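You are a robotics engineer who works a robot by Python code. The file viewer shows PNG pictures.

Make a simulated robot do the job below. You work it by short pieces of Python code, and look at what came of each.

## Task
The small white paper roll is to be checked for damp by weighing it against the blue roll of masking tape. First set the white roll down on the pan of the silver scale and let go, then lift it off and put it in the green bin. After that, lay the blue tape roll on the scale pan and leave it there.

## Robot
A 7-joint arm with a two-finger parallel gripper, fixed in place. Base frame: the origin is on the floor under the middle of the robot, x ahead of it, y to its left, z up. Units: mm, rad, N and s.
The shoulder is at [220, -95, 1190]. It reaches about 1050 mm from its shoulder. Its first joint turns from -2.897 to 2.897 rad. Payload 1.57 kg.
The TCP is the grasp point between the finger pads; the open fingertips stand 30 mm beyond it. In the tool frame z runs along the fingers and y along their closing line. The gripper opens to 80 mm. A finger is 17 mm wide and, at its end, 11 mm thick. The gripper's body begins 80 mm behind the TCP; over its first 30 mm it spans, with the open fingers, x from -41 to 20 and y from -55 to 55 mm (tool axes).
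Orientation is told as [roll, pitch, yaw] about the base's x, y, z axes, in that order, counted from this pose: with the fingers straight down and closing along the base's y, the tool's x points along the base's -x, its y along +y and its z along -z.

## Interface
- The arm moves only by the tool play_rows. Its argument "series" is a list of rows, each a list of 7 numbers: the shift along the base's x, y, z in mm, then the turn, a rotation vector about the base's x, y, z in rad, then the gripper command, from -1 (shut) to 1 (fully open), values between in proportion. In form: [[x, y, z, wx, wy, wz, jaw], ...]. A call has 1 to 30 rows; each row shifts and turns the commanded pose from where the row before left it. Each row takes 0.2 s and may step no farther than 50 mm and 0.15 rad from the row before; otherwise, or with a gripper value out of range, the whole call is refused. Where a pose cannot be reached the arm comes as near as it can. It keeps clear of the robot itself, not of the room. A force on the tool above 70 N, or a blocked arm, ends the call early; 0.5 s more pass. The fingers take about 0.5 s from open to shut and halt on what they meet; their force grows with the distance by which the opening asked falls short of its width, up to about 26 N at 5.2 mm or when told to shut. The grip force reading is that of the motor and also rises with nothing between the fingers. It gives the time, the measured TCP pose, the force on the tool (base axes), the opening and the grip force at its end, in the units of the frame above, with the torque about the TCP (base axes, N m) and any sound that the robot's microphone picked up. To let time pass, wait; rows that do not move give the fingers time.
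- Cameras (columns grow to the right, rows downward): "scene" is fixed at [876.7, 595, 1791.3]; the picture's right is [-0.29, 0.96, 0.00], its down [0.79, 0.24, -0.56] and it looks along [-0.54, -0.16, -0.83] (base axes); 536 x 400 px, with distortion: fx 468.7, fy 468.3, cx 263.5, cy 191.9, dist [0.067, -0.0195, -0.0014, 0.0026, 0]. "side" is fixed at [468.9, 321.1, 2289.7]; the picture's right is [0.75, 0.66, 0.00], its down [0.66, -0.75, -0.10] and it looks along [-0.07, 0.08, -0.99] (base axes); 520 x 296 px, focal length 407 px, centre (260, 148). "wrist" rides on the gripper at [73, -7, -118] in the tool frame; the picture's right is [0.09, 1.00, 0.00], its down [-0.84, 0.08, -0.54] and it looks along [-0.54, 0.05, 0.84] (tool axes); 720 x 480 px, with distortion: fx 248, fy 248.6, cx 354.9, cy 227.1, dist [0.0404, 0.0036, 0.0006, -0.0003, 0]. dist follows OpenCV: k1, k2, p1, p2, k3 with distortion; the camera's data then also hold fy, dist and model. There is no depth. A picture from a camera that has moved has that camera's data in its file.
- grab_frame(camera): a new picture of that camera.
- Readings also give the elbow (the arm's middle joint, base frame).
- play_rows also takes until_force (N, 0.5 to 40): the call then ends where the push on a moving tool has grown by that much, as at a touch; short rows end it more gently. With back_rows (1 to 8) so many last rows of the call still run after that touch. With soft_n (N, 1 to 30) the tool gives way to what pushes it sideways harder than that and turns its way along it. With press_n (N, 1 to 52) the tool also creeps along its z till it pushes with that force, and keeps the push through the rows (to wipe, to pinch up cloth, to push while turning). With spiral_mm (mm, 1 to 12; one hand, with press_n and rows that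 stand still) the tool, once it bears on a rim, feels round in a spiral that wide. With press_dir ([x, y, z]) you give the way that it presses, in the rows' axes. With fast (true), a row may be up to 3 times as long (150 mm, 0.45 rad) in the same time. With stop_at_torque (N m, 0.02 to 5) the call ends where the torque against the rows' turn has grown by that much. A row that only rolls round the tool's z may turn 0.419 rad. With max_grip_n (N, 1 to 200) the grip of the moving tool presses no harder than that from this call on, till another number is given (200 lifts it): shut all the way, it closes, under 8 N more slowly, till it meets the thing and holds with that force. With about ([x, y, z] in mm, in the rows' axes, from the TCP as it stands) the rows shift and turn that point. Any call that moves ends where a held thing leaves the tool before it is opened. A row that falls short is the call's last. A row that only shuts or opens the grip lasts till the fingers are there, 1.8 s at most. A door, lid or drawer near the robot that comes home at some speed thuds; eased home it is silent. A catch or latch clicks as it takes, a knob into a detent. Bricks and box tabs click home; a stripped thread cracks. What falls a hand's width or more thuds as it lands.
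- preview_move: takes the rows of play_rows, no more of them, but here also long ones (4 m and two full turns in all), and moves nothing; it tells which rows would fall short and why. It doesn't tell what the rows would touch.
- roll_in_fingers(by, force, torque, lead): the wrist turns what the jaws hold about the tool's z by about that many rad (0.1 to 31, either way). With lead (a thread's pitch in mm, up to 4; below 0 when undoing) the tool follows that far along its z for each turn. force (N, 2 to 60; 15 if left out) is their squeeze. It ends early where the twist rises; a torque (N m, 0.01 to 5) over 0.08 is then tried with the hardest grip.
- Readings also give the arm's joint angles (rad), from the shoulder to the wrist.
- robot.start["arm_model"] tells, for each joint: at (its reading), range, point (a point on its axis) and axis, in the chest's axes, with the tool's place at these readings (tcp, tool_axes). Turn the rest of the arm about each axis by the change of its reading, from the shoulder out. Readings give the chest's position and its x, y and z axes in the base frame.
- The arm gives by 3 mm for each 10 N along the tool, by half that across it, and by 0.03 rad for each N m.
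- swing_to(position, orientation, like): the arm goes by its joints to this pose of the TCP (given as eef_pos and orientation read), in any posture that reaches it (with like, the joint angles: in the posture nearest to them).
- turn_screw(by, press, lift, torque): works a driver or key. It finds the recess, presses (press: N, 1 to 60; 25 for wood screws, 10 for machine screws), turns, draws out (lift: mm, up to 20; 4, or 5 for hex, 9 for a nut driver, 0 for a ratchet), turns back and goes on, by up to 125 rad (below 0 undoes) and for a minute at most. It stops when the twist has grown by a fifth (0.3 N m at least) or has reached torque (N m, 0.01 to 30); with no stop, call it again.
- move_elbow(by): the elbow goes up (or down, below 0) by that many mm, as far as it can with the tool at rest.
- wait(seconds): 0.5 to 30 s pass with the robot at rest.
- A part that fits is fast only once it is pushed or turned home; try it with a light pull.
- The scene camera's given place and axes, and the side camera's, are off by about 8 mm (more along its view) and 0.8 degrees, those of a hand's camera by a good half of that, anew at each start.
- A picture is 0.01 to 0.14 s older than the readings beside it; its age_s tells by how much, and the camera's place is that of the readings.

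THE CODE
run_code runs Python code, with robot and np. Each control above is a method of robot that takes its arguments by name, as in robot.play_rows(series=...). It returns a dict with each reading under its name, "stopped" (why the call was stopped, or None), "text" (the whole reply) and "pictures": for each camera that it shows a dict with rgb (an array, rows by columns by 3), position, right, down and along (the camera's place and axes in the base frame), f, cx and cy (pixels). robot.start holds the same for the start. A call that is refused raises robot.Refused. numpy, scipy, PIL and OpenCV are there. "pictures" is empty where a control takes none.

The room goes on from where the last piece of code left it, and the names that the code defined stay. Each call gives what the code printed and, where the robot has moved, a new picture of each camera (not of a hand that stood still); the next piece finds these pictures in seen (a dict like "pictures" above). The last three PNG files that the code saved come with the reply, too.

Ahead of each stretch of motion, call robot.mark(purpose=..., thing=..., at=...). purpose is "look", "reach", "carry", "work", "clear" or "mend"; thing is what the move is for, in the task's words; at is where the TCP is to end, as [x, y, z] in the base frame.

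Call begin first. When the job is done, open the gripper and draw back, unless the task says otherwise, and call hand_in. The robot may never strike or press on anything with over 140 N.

Request:
begin()

```text
The code runs in /workdir/runs/start0.
t: 0.0
eef_pos: [61.7, 548.7, 1196.5]
orientation: [0.0, 0.001, -0.001]
force: [-0.1, -0.2, 0.0]
torque: [0.03, 0.0, 0.02]
width: 80.3
grip_force: 0.1
joint angles: [-1.815, 0.625, -0.007, 1.302, -0.408, 1.44, 1.395]
elbow: [151.7, 184.1, 1520.0]
chest position: [220.8, 0.5, 1189.5]
chest axes: [[1.0, 0.0004, -0.0005], [-0.0004, 1.0, -0.0008], [0.0005, 0.0008, 1.0]]
at 0 s; pictures: scene, wrist, side
```

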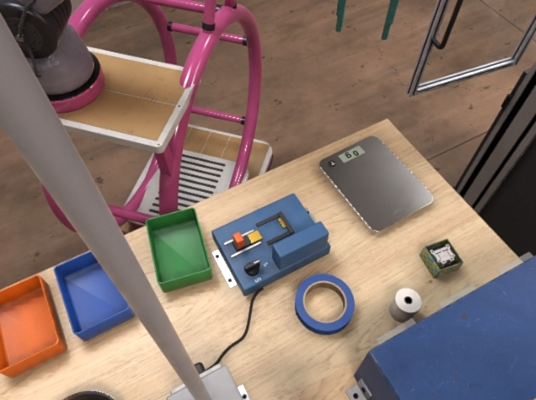

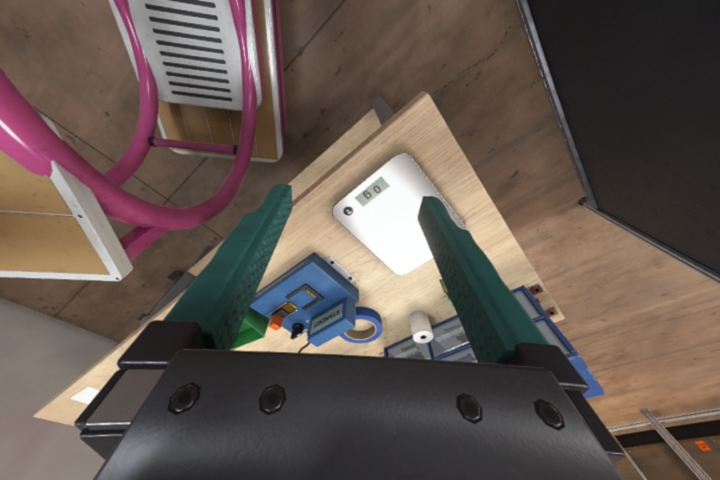

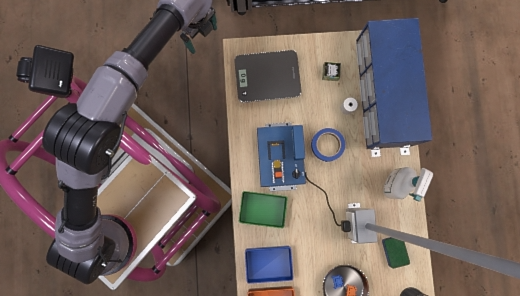

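```python
from PIL import Image
import cv2, os
print(robot.start.keys())
P=robot.start['pictures']
for k,v in P.items():
    print(k,{a:b for a,b in v.items() if a!='rgb'})
print(robot.start['arm_model'])
def crop(p,box,s,name):
    im=Image.fromarray(p['rgb']).crop(box)
    im=im.resize((im.width*s,im.height*s),Image.BICUBIC); im.save(name)
crop(P['scene'],(280,110,500,350),5,'a.png')
crop(P['side'],(215,20,395,240),5,'b.png')
crop(P['wrist'],(280,130,500,370),5,'c.png')
```

```text
dict_keys(['stopped', 'text', 't', 'eef_pos', 'orientation', 'force', 'torque', 'width', 'grip_force', 'joint angles', 'elbow', 'chest position', 'chest axes', 'pictures', 'arm_model'])
scene {'position': array([ 876.7,  595. , 1791.3]), 'right': array([-0.2889,  0.9574,  0.    ]), 'down': array([ 0.7915,  0.2388, -0.5626]), 'along': array([-0.5386, -0.1625, -0.8267]), 'f': 468.7, 'cx': 263.5, 'cy': 191.9, 'fy': 468.3, 'dist': array([ 0.067 , -0.0195, -0.0014,  0.0026,  0.    ]), 'model': 'radial', 'age_s': 0.049}
wrist {'position': array([ -10. ,  542.7, 1314.8]), 'right': array([-0.0925,  0.9957, -0.0015]), 'down': array([0.8367, 0.0786, 0.542 ]), 'along': array([ 0.5398,  0.0489, -0.8405]), 'f': 248.0, 'cx': 354.9, 'cy': 227.1, 'fy': 248.6, 'dist': array([ 0.0404,  0.0036,  0.0006, -0.0003,  0.    ]), 'model': 'radial', 'age_s': 0.04}
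side {'position': array([ 468.9,  321.1, 2289.7]), 'right': array([0.7505, 0.6609, 0.    ]), 'down': array([ 0.6572, -0.7464, -0.1047]), 'along': array([-0.0692,  0.0786, -0.9945]), 'f': 406.6, 'cx': 260.0, 'cy': 148.0, 'age_s': 0.073}
{'at': [-1.81567, 0.625, -0.00768, 1.30114, -0.40858, 1.4399, 1.39399], 'range': [[-2.86234, 2.86234], [-1.46608, 2.05949], [-2.56563, 2.56563], [0.03491, 2.56563], [-2.86234, 2.86234], [-2.86234, 2.86234], [-3.00197, 3.00197]], 'point': [[-0.5, -95.8, -149.5], [-0.6, -95.9, 0.5], [-19.1, -22.0, 106.3], [-70.0, 182.5, 329.4], [-100.7, 308.6, 324.6], [-158.3, 547.5, 233.6], [-158.3, 547.5, 163.6]], 'axis': [[0.0005, 0.0008, -1.0], [-0.9702, -0.2424, -0.0007], [-0.1422, 0.567, 0.8113], [-0.9717, -0.2364, -0.0051], [-0.2199, 0.9116, -0.3474], [-0.8522, 0.1524, -0.5005], [0.0005, 0.0009, -1.0]], 'slides': [False, False, False, False, False, False, False], 'tcp': [-158.2, 547.7, 8.6], 'tool_axes': [[-1.0, -0.0004, -0.0005], [-0.0004, 1.0, 0.0009], [0.0005, 0.0009, -1.0]]}
at 0 s; pictures: a.png, b.png, c.png
```

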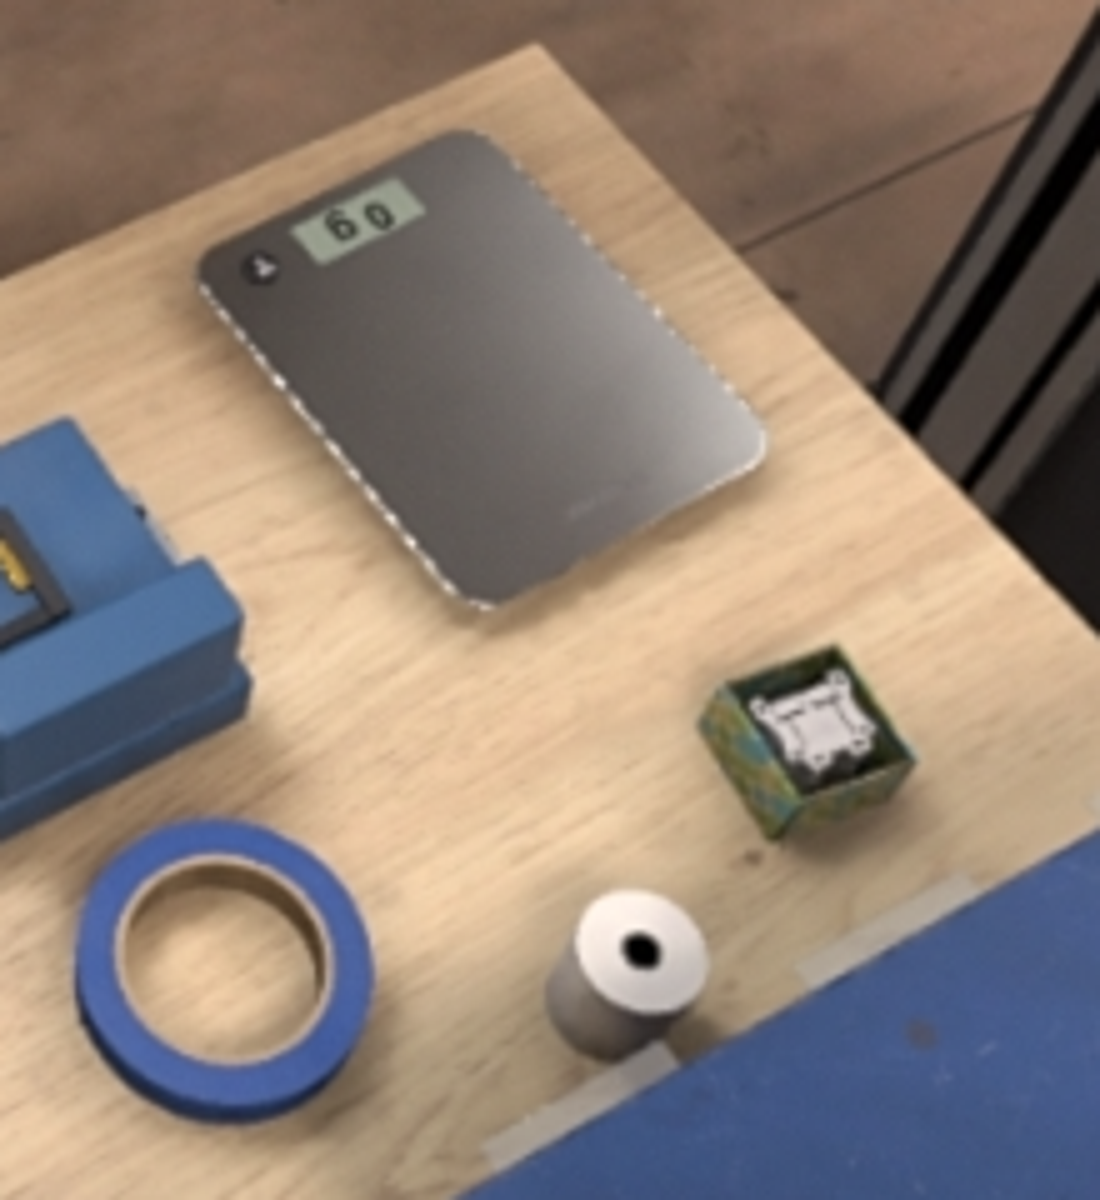

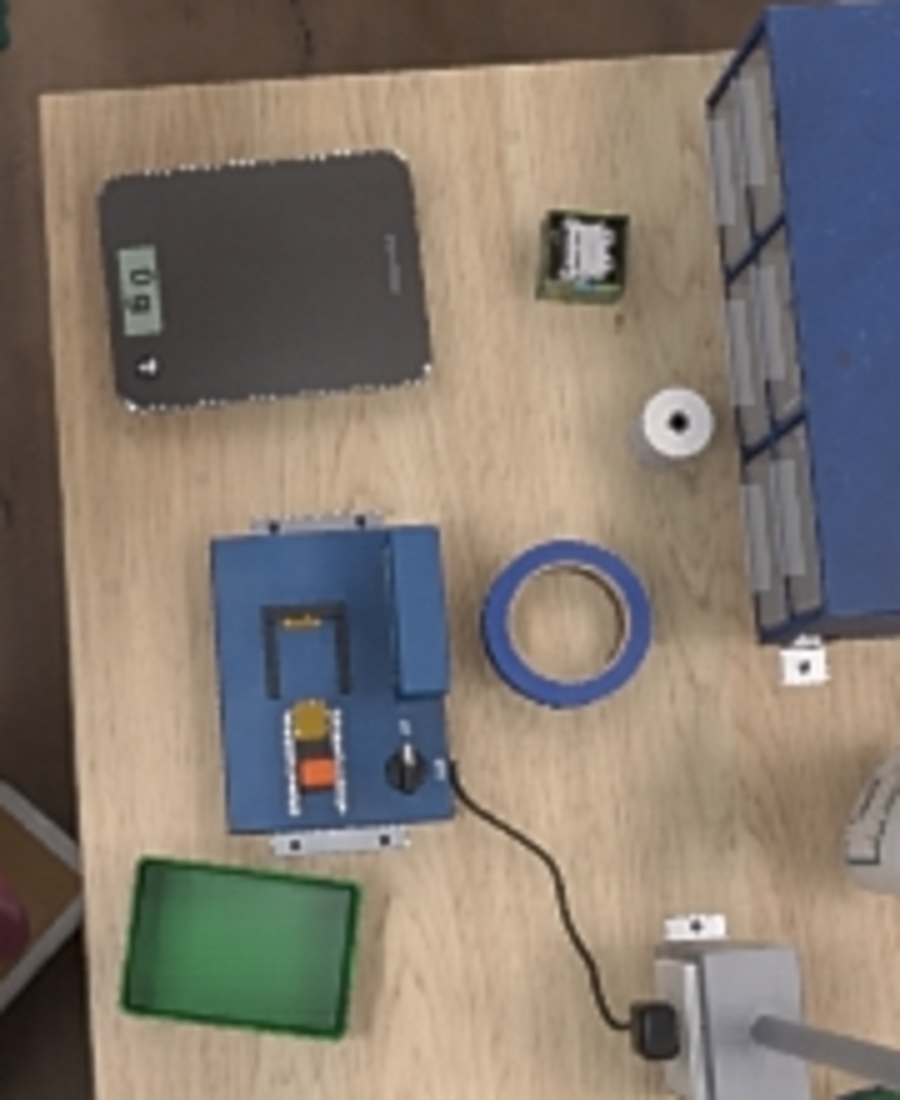

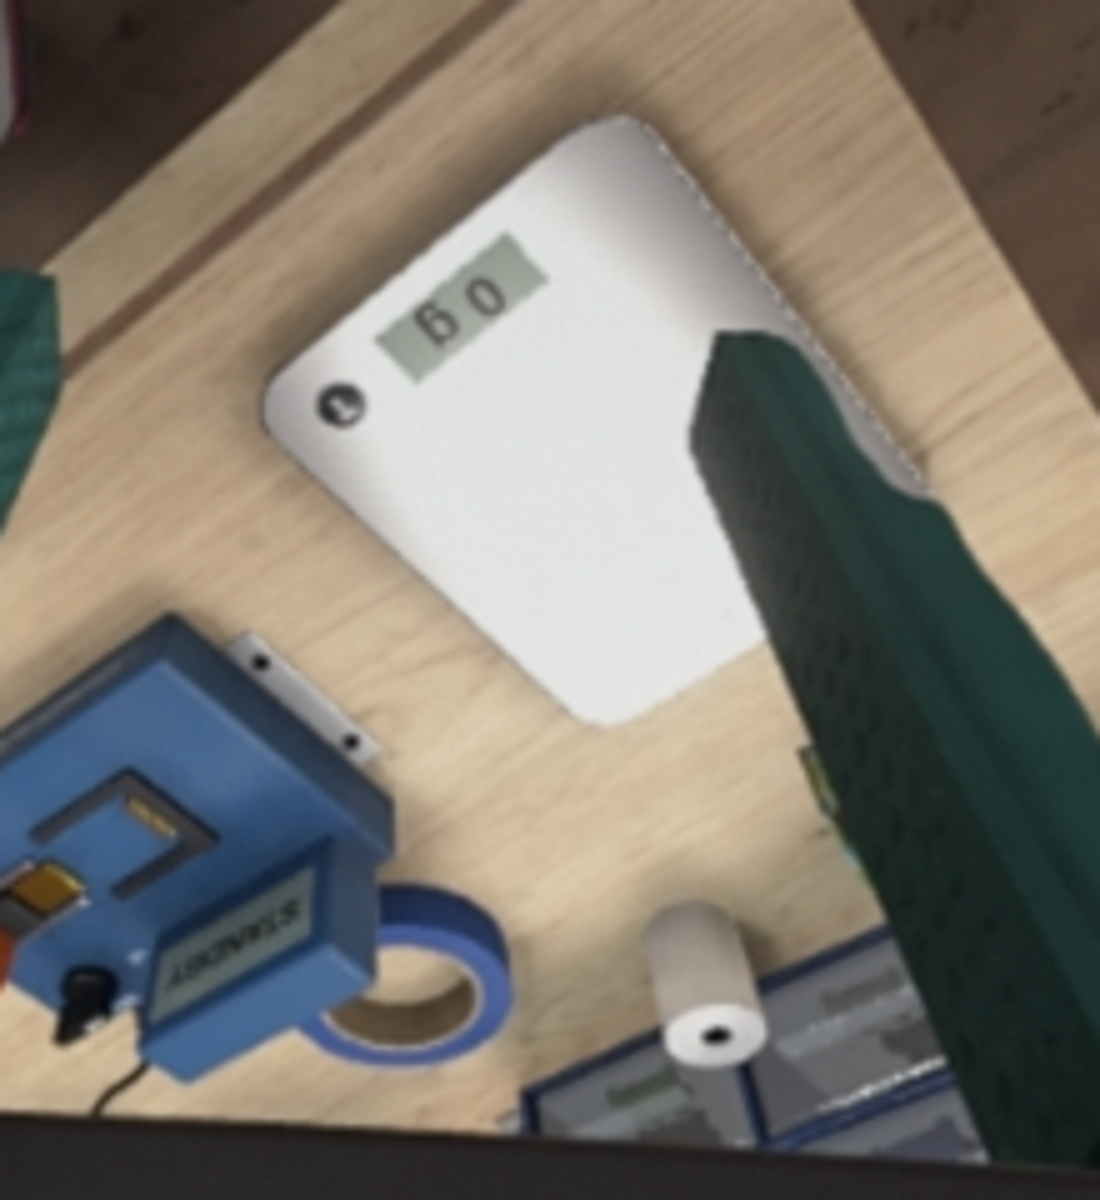

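```python
from scipy.spatial.transform import Rotation as Rot
from scipy.optimize import least_squares
def KD(p):
    K=np.array([[p['f'],0,p['cx']],[0,p.get('fy',p['f']),p['cy']],[0,0,1.]])
    return K,np.array(p.get('dist',np.zeros(5)),float)
def Rm(p):
    R=np.array([p['right'],p['down'],p['along']],float).T
    u,s,vt=np.linalg.svd(R); return u@vt
def ray(p,uv):
    K,D=KD(p)
    n=cv2.undistortPoints(np.array([[uv]],float),K,D)[0,0]
    d=Rm(p)@np.array([n[0],n[1],1]); return np.array(p['position'],float),d/np.linalg.norm(d)
def proj(p,X):
    K,D=KD(p); X=np.atleast_2d(np.array(X,float))
    Xc=(X-p['position'])@Rm(p)
    return cv2.projectPoints(Xc,np.zeros(3),np.zeros(3),K,D)[0][:,0]
def onz(p,uv,z):
    o,d=ray(p,uv); return o+d*(z-o[2])/d[2]
def tri(obs):
    A=np.zeros((3,3));b=np.zeros(3)
    for p,uv in obs:
        o,d=ray(p,uv);M=np.eye(3)-np.outer(d,d);A+=M;b+=M@o
    X=np.linalg.solve(A,b)
    return X,[np.round(proj(p,X)[0]-uv,1) for p,uv in obs]
def A_(x,y): return np.array([280+x/5-.5,110+y/5-.5])
def B_(x,y): return np.array([215+x/5-.5,20+y/5-.5])
def C_(x,y): return np.array([280+x/5-.5,130+y/5-.5])
F={'roll':dict(scene=A_(642,950),side=B_(679,421),wrist=C_(715,1035)),
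'btn':dict(scene=A_(261,268),side=B_(146,367),wrist=C_(342,405)),
'd1':dict(scene=A_(290,229),side=B_(125,336),wrist=C_(374,341)),
'd2':dict(scene=A_(399,178),side=B_(117,249),wrist=C_(510,232)),
'd3':dict(scene=A_(426,212),side=B_(155,246),wrist=C_(549,277)),
'd4':dict(scene=A_(320,265),side=B_(162,333),wrist=C_(416,384)),
'corner':dict(scene=A_(538,43),side=B_(40,97),wrist=np.array([427,92.])),
'screw1':dict(scene=A_(140,512),side=B_(275,527),wrist=C_(261,662)),
'screw2':dict(side=B_(361,521),wrist=C_(351,741)),
'm1':dict(scene=A_(205,560),side=B_(392,530),wrist=C_(328,945)),
'm2':dict(scene=A_(243,612),side=B_(438,527),wrist=C_(375,975)),
'tape':dict(scene=A_(222,960),side=B_(567,624)),
}
np.set_printoptions(precision=1,suppress=True)
for k,v in F.items():
    print(k,*tri([(P[c],uv) for c,uv in v.items()]))
crop(P['scene'],(100,170,340,400),5,'a.png')
crop(P['side'],(320,0,520,296),4,'b.png')
crop(P['wrist'],(380,60,620,410),3,'c.png')
```

```text
roll [497.9 744.2 967. ] [array([-5.6,  1.9]), array([ 0.7, -3.5]), array([-0.5,  0.7])]
btn [202.6 545.6 933.4] [array([-4.1,  1.5]), array([ 1.2, -3.8]), array([-2.2,  0.2])]
d1 [177.  553.5 933.6] [array([-4.1,  1.7]), array([ 1.3, -4.2]), array([-2.9,  0.3])]
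d2 [133.4 594.8 935.8] [array([-4.6,  1.3]), array([ 1.4, -4. ]), array([-2.2,  0.4])]
d3 [149.5 611.6 933.8] [array([-4.3,  1.8]), array([ 0.6, -3.8]), array([-1.4,  1.1])]
d4 [193.4 570.8 932.3] [array([-4.3,  1.9]), array([ 0.9, -4.1]), array([-2.2,  0.7])]
corner [ 15.  643.3 920. ] [array([-5.1,  1.5]), array([ 0.9, -4.2]), array([-1.4,  1.9])]
screw1 [338.1 522.4 916.9] [array([-4.6,  2.1]), array([ 0.7, -4. ]), array([-1.5,  0.5])]
screw2 [386.6 560.9 906.1] [array([ 1.4, -1.3]), array([-2.8, -0.7])]
m1 [ 404.5  558.4 1002.4] [array([-4.8,  1.9]), array([ 1. , -3.9]), array([-1.6,  0.4])]
m2 [ 423.8  578.5 1001.6] [array([-4.5,  2.7]), array([ 0.4, -4. ]), array([-1.6,  0.9])]
tape [533.1 598.4 937.7] [array([-6.1,  0.8]), array([ 1.2, -3.2])]
at 0 s; pictures: a.png, b.png, c.png
```

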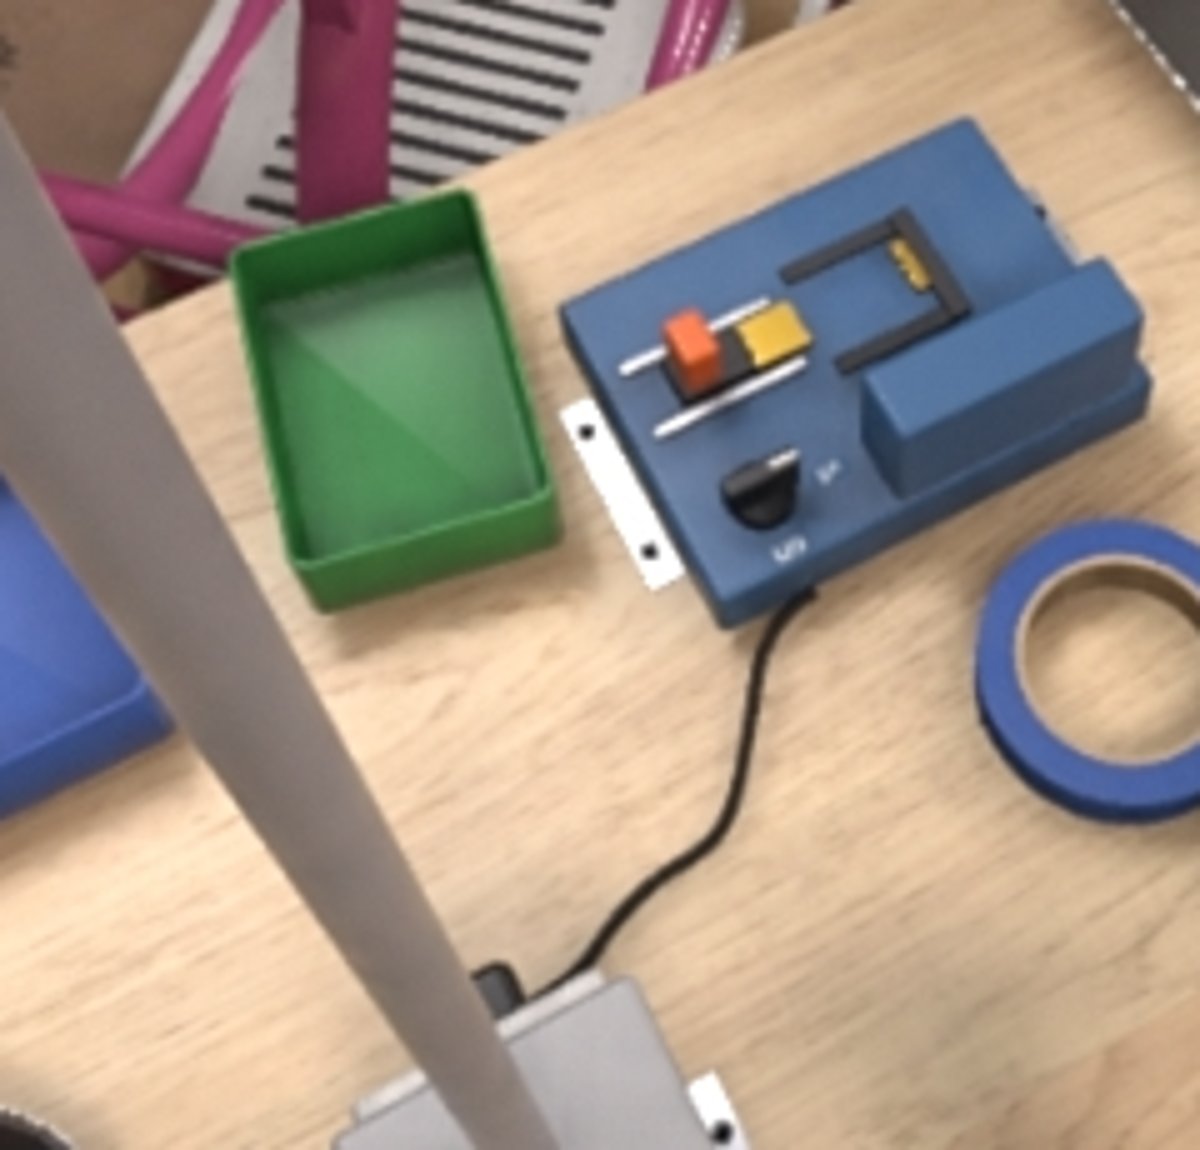

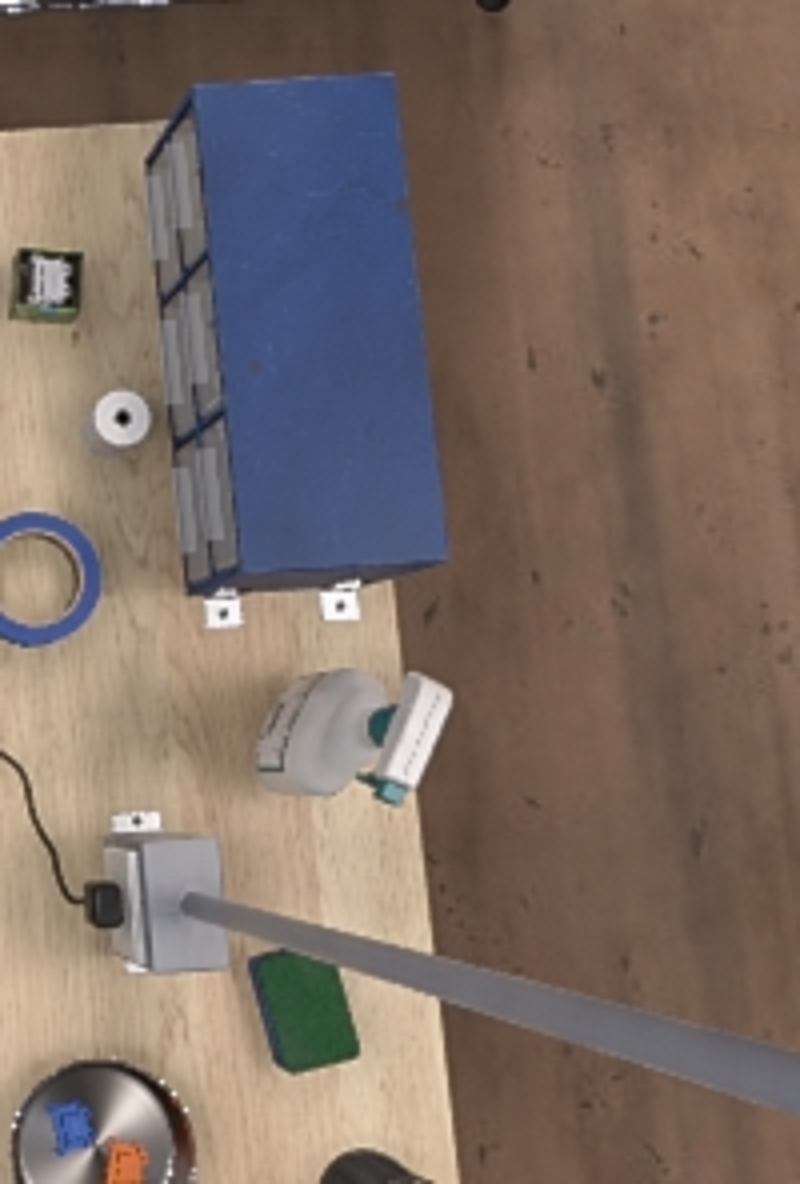

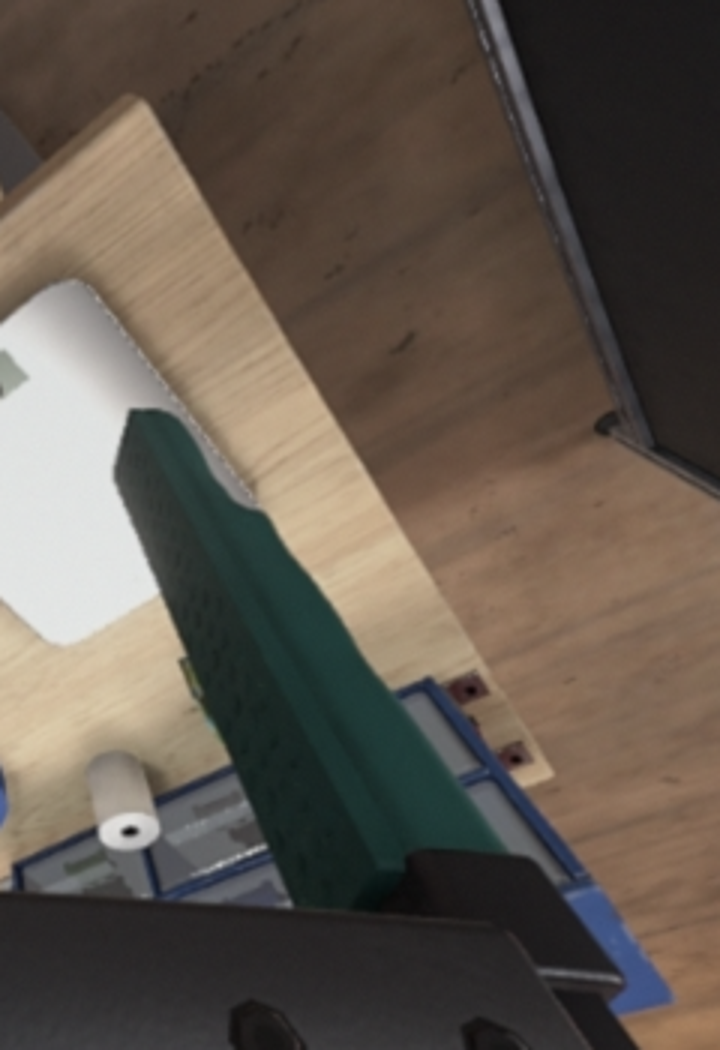

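```python
def mk(x0,y0,s): return lambda x,y: np.array([x0+x/s-.5,y0+y/s-.5])
D_=mk(100,170,5);E_=mk(320,0,4);G_=mk(380,60,3)
F['corner']['wrist']=G_(137,93)
F.update({'b1':dict(scene=D_(232,255),side=B_(122,1010)),'b2':dict(scene=D_(473,190),side=B_(141,857)),
'b3':dict(scene=D_(552,492),side=B_(361,884)),'b4':dict(scene=D_(298,568),side=B_(343,1038)),
'screw3':dict(scene=D_(586,431),side=B_(295,844)),'screw4':dict(scene=D_(650,551),side=B_(385,839)),
'screw5':dict(scene=D_(722,1132),side=B_(696,926)),
'ctf':dict(side=E_(194,86),wrist=G_(592,884)),'ctb':dict(side=E_(393,72),wrist=G_(675,1000)),
'ctn':dict(side=E_(242,572),scene=np.array([369.5,350.])),
'cbf':dict(side=E_(146,163),wrist=G_(430,678)),'cbn':dict(side=E_(188,594),wrist=G_(14,863)),
'mc':dict(scene=A_(68,416),side=B_(211,540),wrist=C_(162,657)),
})
CAM=dict(P)
def adj(p,x,local=False):
    q=dict(p);R=Rm(p);R2=R@Rot.from_rotvec(x[3:]).as_matrix()
    q['position']=np.array(p['position'])+R@x[:3];q['right'],q['down'],q['along']=R2.T;return q
def cams(x):
    o={}
    for c,p in CAM.items():
        i=0 if c.startswith('scene') else 1 if c.startswith('side') else 2
        o[c]=adj(p,x[6*i:6*i+6])
    return o
groups=[['btn','d1','d2','d3','d4'],['screw1','screw2','screw3','screw4','screw5'],['corner','cbf','cbn'],['ctf','ctb','ctn'],['b1','b2','b3','b4'],['m1','m2']]
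def BA(verbose=True):
    ks=list(F);X0=np.array([tri([(CAM[c],uv) for c,uv in F[k].items()])[0] for k in ks])
    sig=np.array([6,6,9,.011,.011,.011]*2+[3,3,5,.006,.006,.006])
    def res(v):
        C=cams(v[:18]*sig);X=dict(zip(ks,v[18:].reshape(-1,3)));r=list(v[:18])
        for k in ks:
            for c,uv in F[k].items(): r+=list((proj(C[c],X[k])[0]-uv)/0.5)
        for g in groups:
            z=np.array([X[k][2] for k in g]);r+=list((z-z.mean())/0.5)
        r.append((X['screw1'][2]-X['corner'][2]-4)/1.5)
        return np.array(r)
    s=least_squares(res,np.r_[np.zeros(18),X0.ravel()],loss='soft_l1',f_scale=2)
    x=s.x[:18]*sig;C=cams(x);X=dict(zip(ks,s.x[18:].reshape(-1,3)))
    if verbose:
        print(s.x[:18].reshape(3,6))
        for k in ks: print(k,X[k],[proj(C[c],X[k])[0]-uv for c,uv in F[k].items()])
    return x,C,X
cx_,C,X=BA()
```

```text
[[-0.   0.7  0.4 -0.3 -0.6  0.4]
 [ 0.3 -0.2  0.2  0.8  0.2  0.1]
 [-0.2 -0.  -0.7  0.2 -0.2  0. ]]
roll [499.8 746.5 964.4] [array([0.1, 0. ]), array([-0.2,  0.3]), array([0.2, 0. ])]
btn [203.5 548.  927.5] [array([0.2, 0. ]), array([0.3, 0.2]), array([-0.2, -0.2])]
d1 [177.5 556.4 927.4] [array([0.4, 0.1]), array([ 0.5, -0.3]), array([-0.6, -0.2])]
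d2 [133.6 598.2 927.5] [array([-0. ,  0.1]), array([ 0.6, -0. ]), array([-0.2, -0.3])]
d3 [149.2 614.2 927.3] [array([ 0.2, -0.2]), array([-0.5,  0.1]), array([0. , 0.3])]
d4 [193.7 573.5 927.3] [array([ 0.2, -0.1]), array([-0.1, -0.3]), array([-0.3,  0.2])]
corner [  9.9 645.6 907.4] [array([-1.1, -0.3]), array([-1. , -0.2]), array([0.7, 0.4])]
screw1 [339.1 524.3 912.4] [array([-0.3,  0.4]), array([-0.3, -0.1]), array([ 0.3, -0.3])]
screw2 [381.9 566.  912.3] [array([-0.1,  0.2]), array([ 0.1, -0.1])]
m1 [ 406.4  560.6 1000. ] [array([-0.2,  0. ]), array([ 0.2, -0.1]), array([ 0.1, -0.2])]
m2 [424.9 580.4 999.9] [array([0.2, 0.2]), array([-0.6, -0.3]), array([-0.2,  0.3])]
tape [532.9 602.8 927.5] [array([-0.1,  0. ]), array([ 0. , -0.1])]
b1 [478.1 214.2 954.1] [array([ 0.1, -0. ]), array([0. , 0.2])]
b2 [421.  297.2 954.1] [array([-0.2,  0.1]), array([-0. , -0.3])]
b3 [540.8 377.7 954.1] [array([0. , 0.1]), array([-0.1, -0. ])]
b4 [597.1 296.2 954.1] [array([-0.1, -0.1]), array([ 0.2, -0.1])]
screw3 [493.6 370.5 912.3] [array([ 0.1, -0.2]), array([0.3, 0.2])]
screw4 [536.4 413.2 912.3] [array([ 0. , -0.1]), array([0.1, 0.1])]
screw5 [731.4 507.2 912.3] [array([-0. , -0.1]), array([0.3, 0.1])]
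ctf [ 369.8  955.1 1064. ] [array([-0.1,  0.3]), array([0.2, 0.1])]
ctb [ 480.4 1068.  1064.2] [array([0.1, 0.2]), array([ 0.1, -0.1])]
ctn [ 641.8  683.  1064.1] [array([-0.1, -0. ]), array([0., 0.])]
cbf [370.2 956.1 907.5] [array([ 0.3, -0.3]), array([-0.2, -0.2])]
cbn [641.4 683.9 907.4] [array([-0.,  0.]), array([0., 0.])]
mc [316.5 485.6 940.5] [array([0.2, 0. ]), array([0.1, 0. ]), array([-0.2, -0. ])]
at 0 s; pictures: none, as the robot has not moved
```

```python
u=np.array([1,1,0])/2**.5; w=np.array([-1,1,0])/2**.5
print('scale',[onz(C['side'],B_(*p),927.4) for p in [(97,172),(407,147),(434,381),(119,413)]])
print('scale',[onz(C['scene'],A_(*p),927.4) for p in [(185,265),(470,113),(782,455),(470,622)]])
h1=tri([(C['scene'],A_(968,872)),(C['side'],E_(186,293))]);h2=tri([(C['scene'],A_(797,968)),(C['side'],E_(194,384))]);print(h1,h2,(1325-h1[0][0]-h1[0][1])/2**.5)
from PIL import ImageDraw
def circ(c,r,z): 
    t=np.linspace(0,2*np.pi,60);return np.c_[c[0]+r*np.cos(t),c[1]+r*np.sin(t),0*t+z]
def overlay(p,box,s,curves,name):
    im=Image.fromarray(p['rgb']).crop(box);im=im.resize((im.width*s,im.height*s),Image.BICUBIC);d=ImageDraw.Draw(im)
    for cv in curves:
        q=(proj(p,cv)-np.array(box[:2])+.5)*s
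        d.line([tuple(a) for a in q],fill=(255,0,0),width=1)
    im.save(name)
cv=[circ(X['roll'],22.5,964.4),circ(X['roll'],22.5,907.4),circ(X['tape'],55,931),circ(X['tape'],55,907.4),circ(X['tape'],38,931),circ(X['tape'],38,907.4)]
overlay(C['scene'],(285,260,435,345),8,cv,'a.png');overlay(C['side'],(300,85,380,170),10,cv,'b.png');overlay(C['wrist'],(330,295,450,355),10,cv,'c.png')
```

```text
scale [array([ 85.2, 628.7, 927.4]), array([234.7, 783.9, 927.4]), array([356.6, 670.5, 927.4]), array([209.6, 511.6, 927.4])]
scale [array([211.5, 513.8, 927.4]), array([ 83.9, 623.2, 927.4]), array([240.9, 782.8, 927.4]), array([360.5, 669.1, 927.4])]
(array([ 471.5,  834.6, 1032.9]), [array([ 0.7, -0. ]), array([-0.2,  0.3])]) (array([ 523.2,  782.5, 1033.9]), [array([ 0.1, -0. ]), array([-0.,  0.])]) 13.329952280742056
at 0 s; pictures: a.png, b.png, c.png
```

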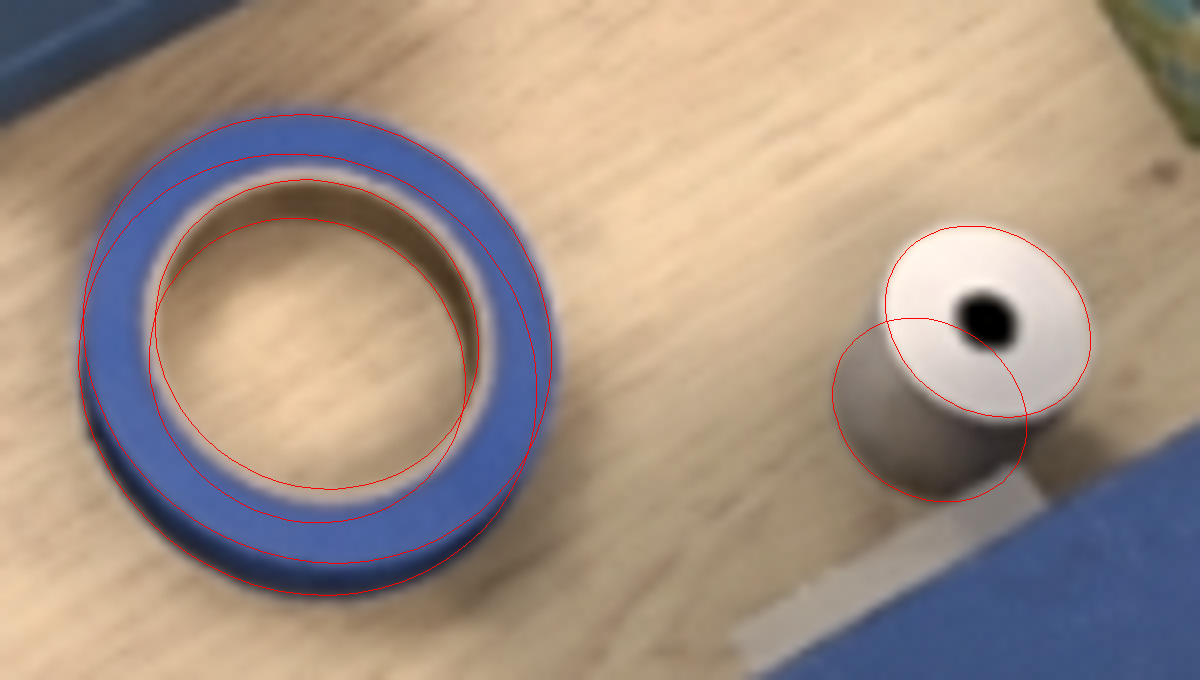

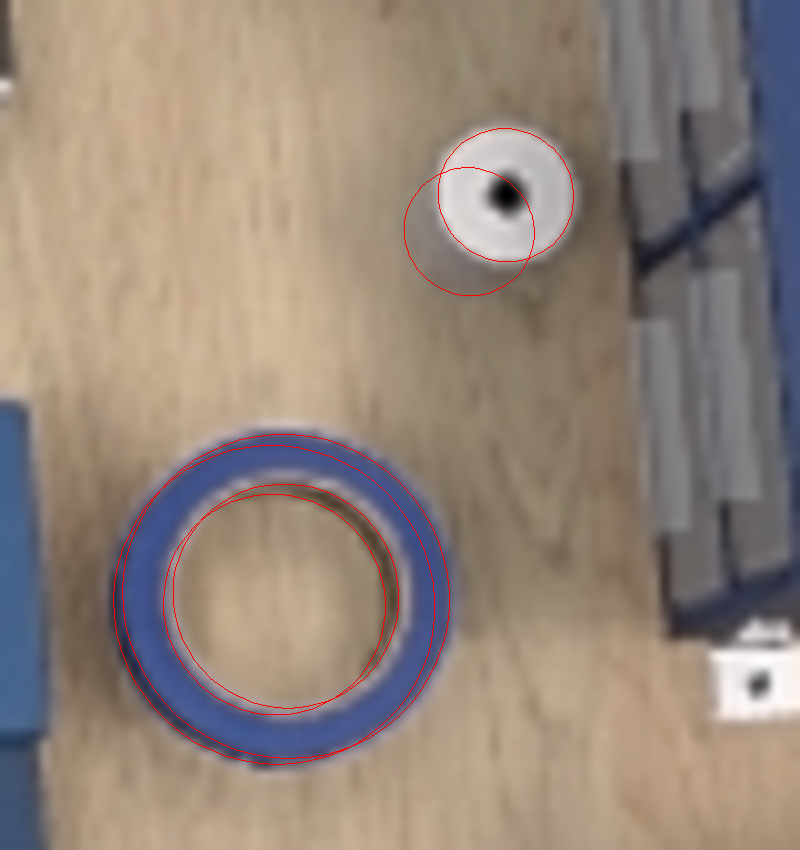

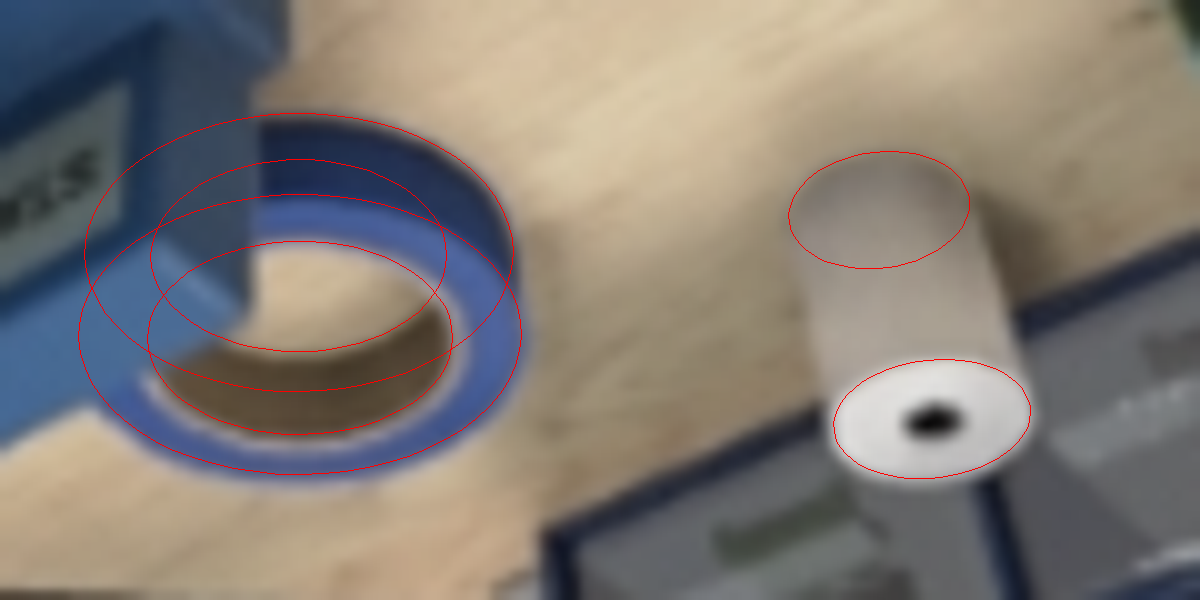

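```python
from scipy.special import comb
R0=np.diag([-1.,1,-1])
def ori(yaw,tilt=0): return Rot.from_euler('xyz',[0,-np.radians(tilt),np.radians(yaw)])
S={'p':np.array(robot.start['eef_pos'],float),'R':Rot.from_euler('xyz',robot.start['orientation']),'jaw':1.0}
def jw(mm): return float(np.clip(mm/40-1,-1,1))
def bez(pts,n=300):
    pts=np.array(pts,float);k=len(pts)-1;t=np.linspace(0,1,n)[:,None]
    return sum(comb(k,i)*t**i*(1-t)**(k-i)*pts[i] for i in range(k+1))
def prof(n,a=0.35):
    t=np.linspace(0,1,1001);v=np.minimum(1,np.minimum(t,1-t)/a);v=np.sin(v*np.pi/2)
    s=np.cumsum(v);s=(s-s[0])/(s[-1]-s[0]);return np.interp(np.linspace(0,1,n+1),t,s)
def plan(curve,R1=None,jaw=None,vmax=42,wmax=0.12,rs=(0,1),js=(0,1),nmin=3,R_0=None):
    Ra=R_0 if R_0 is not None else S['R'];R1=Ra if R1 is None else R1
    j0=S['jaw'];j1=j0 if jaw is None else jaw
    L=np.r_[0,np.cumsum(np.linalg.norm(np.diff(curve,axis=0),axis=1))]
    rv=(R1*Ra.inv()).as_rotvec()
    for n in range(nmin,31):
        s=prof(n);pp=np.array([np.interp(s*L[-1],L,curve[:,i]) for i in range(3)]).T
        fr=np.clip((s-rs[0])/(rs[1]-rs[0]),0,1)
        if rs!=(0,1): fr=0.5*fr+0.5*fr*fr*(3-2*fr)
        dp=np.diff(pp,axis=0);dr=np.diff(fr)[:,None]*rv
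        if np.linalg.norm(dp,axis=1).max()<=vmax and np.linalg.norm(dr,axis=1).max()<=wmax: break
    j=j0+(j1-j0)*np.clip((s[1:]-js[0])/(js[1]-js[0]),0,1)
    return np.c_[dp,dr,j].tolist()
def play(rows,**k):
    r=robot.play_rows(series=rows,**k)
    if r['stopped'] is None:
        for a in rows: S['p']=S['p']+a[:3];S['R']=Rot.from_rotvec(a[3:6])*S['R']
    else:
        S['p']=np.array(r['eef_pos'],float);S['R']=Rot.from_euler('xyz',r['orientation'])
    S['jaw']=rows[-1][6]
    print(len(rows),'rows; cmd',S['p'],list(np.round(S['R'].as_euler('xyz'),3)),'stopped',r['stopped']);print(r['text'].split('chest position')[0]);return r
def leg(p0,R_0,p1,R1): return list(np.array(p1)-p0)+list((R1*R_0.inv()).as_rotvec())+[1]
way=[(S['p'],S['R']),([482,729,1035],ori(45,15)),([498,745,952],ori(45,15)),([440,710,1040],ori(50,15)),([238,665,972],ori(85,15)),([300,580,1100],ori(95,15)),([509,296,1080],ori(124,15)),([509,296,955],ori(124,15)),([520,350,1080],ori(124,15)),([582,603,1020],ori(90,0)),([582,603,941],ori(90,0)),([500,660,1060],ori(90,0)),([285,665,961],ori(90,0))]
for i in range(2,len(way)+1):
    rows=[leg(np.array(way[k][0],float),way[k][1],*way[k+1]) for k in range(i-1)]
print(robot.preview_move(series=rows))
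```

```text
{'stopped': None, 'text': 'would fall short: row 2 (row 2: the arm is stretched; short by 33.0 mm and 0.0 rad; another posture of the arm reaches the last pose)', 'would fall short': 'row 2 (row 2: the arm is stretched; short by 33.0 mm and 0.0 rad; another posture of the arm reaches the last pose)', 'pictures': {}}
at 0 s; pictures: scene, wrist, side
```

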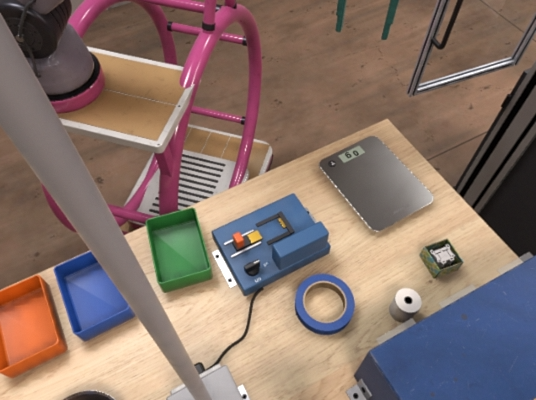

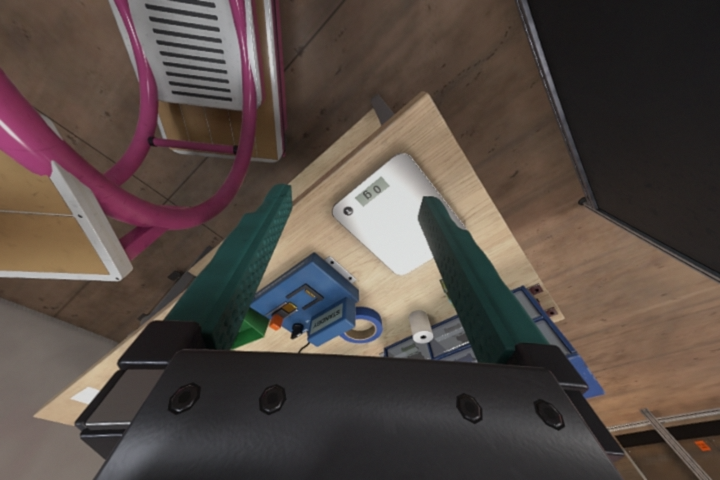

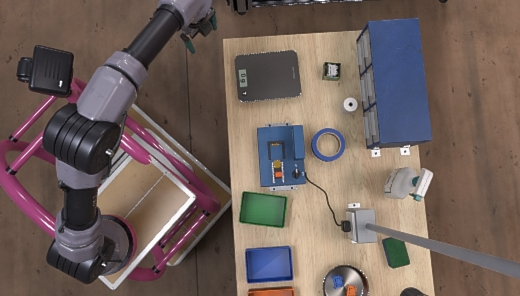

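```python
for T in (25,28,30):
    Rg=ori(48,T);zt=Rg.apply([0,0,-1]);g=np.array([499.8,746.5,945])-8*zt
    way=[(S['p'],S['R']),(g-85*zt,Rg),(g,Rg),([440,700,1040],ori(52,T)),([238,660,972],ori(85,T)),([300,580,1100],ori(95,T)),([509,296,1080],ori(120,T)),([509,296,955],ori(120,T)),([520,320,1080],ori(120,T)),([582,590,1020],ori(90,10)),([582,603,941],ori(90,10)),([500,660,1060],ori(90,10)),([285,665,961],ori(90,10))]
    rows=[leg(np.array(way[k][0],float),way[k][1],*way[k+1]) for k in range(len(way)-1)]
    print(T,g,robot.preview_move(series=rows)['text'])
```

```text
25 [497.5 744.  952.3] every row is in reach
28 [497.3 743.7 952.1] every row is in reach
30 [497.1 743.5 951.9] every row is in reach
at 0 s; pictures: scene, wrist, side
```

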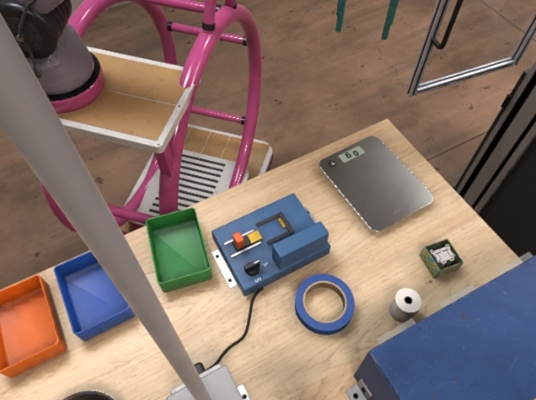

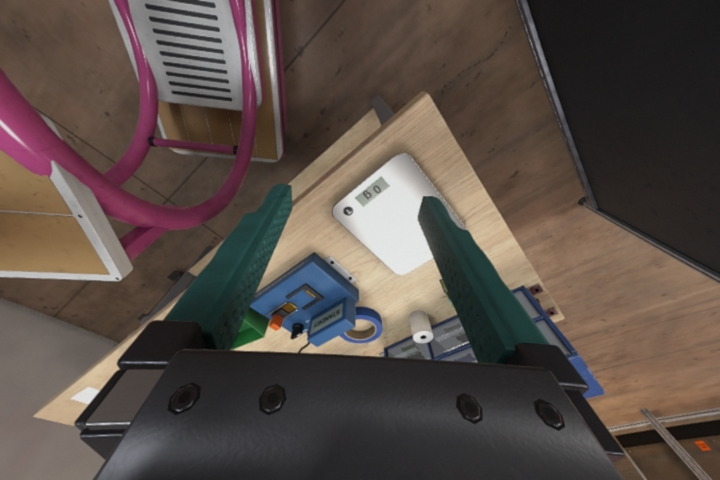

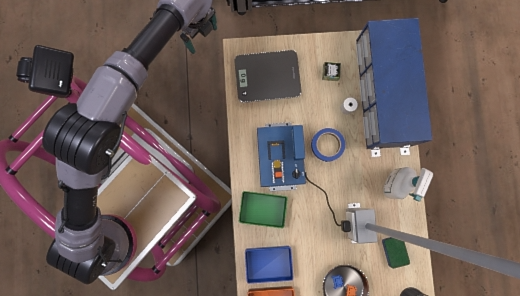

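```python
T=27;Rg=ori(47,T);zt=Rg.apply([0,0,-1]);g=np.array([499.8,746.5,943])-10*zt
pre=g-80*zt
robot.mark(purpose='reach',thing='white paper roll',at=g.round(1).tolist())
rows=plan(bez([S['p'],S['p']+[130,50,-15],pre-110*zt,pre]),Rg,1.0,vmax=46)
r1=play(rows)
```

```text
15 rows; cmd [ 471.9  716.6 1023.2] [np.float64(-0.0), np.float64(-0.471), np.float64(0.82)] stopped None
t: 4.3
eef_pos: [472.9, 716.7, 1023.6]
orientation: [-0.003, -0.47, 0.821]
force: [-0.2, -0.3, 0.6]
torque: [0.0, -0.01, 0.01]
width: 80.3
grip_force: 0.0
joint angles: [-1.316, 1.054, 0.028, 0.997, -0.6, 0.822, 0.534]
elbow: [319.9, 292.9, 1369.5]
joints allow a turn about the tool's z of: [3.316, -3.665]
at 4 s; pictures: scene, wrist, side
```

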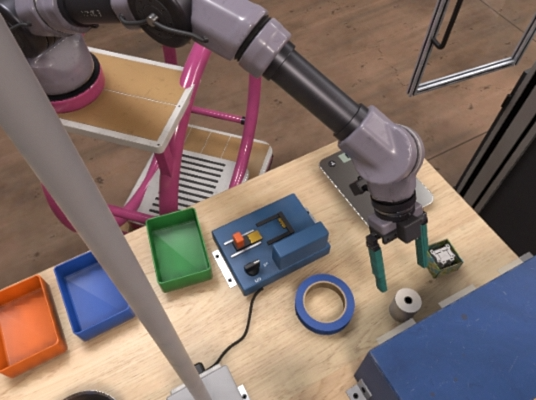

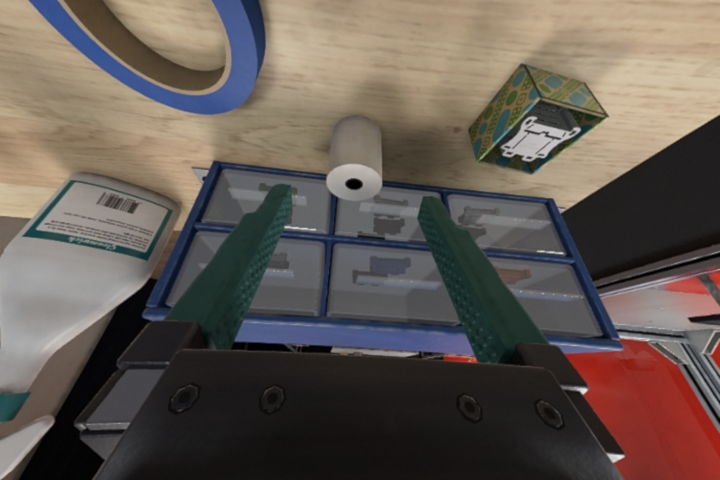

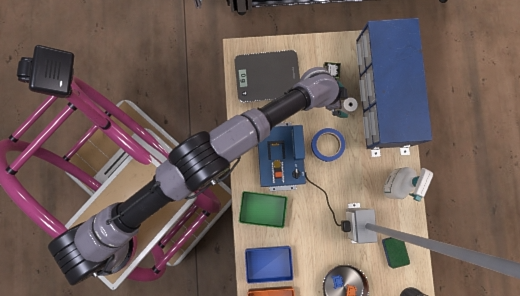

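```python
W1=seen['wrist'];CAM['wrist1']=W1;seen1=dict(seen)
Cw=adj(W1,cx_[12:])
for k in ['roll','ctf','ctn','cbf','cbn']: print(k,proj(Cw,X[k]))
def toolpts(r,pts): return np.array(r['eef_pos'])+Rot.from_euler('xyz',r['orientation']).apply(np.array(pts,float)@R0)
fing=[toolpts(r1,[[-8.5,s*40,-60],[-8.5,s*40,30],[8.5,s*40,30],[8.5,s*40,-60]]) for s in (-1,1)]
cv=[circ(X['roll'],23,964.4),circ(X['roll'],23,907.4),circ(X['tape'],56,931),circ(X['tape'],56,907.4),circ(X['tape'],38,931),circ(X['tape'],38,907.4)]+fing
overlay(Cw,(0,0,460,340),3,cv,'a.png');overlay(Cw,(400,140,660,380),4,cv,'b.png')
overlay(adj(seen['scene'],cx_[:6]),(320,150,480,340),6,cv,'c.png')
```

```text
roll [[356.4 187. ]]
ctf [[622.1 349.7]]
ctn [[150.1 314.5]]
cbf [[552.  201.8]]
cbn [[220.3 163.4]]
at 4 s; pictures: a.png, b.png, c.png
```

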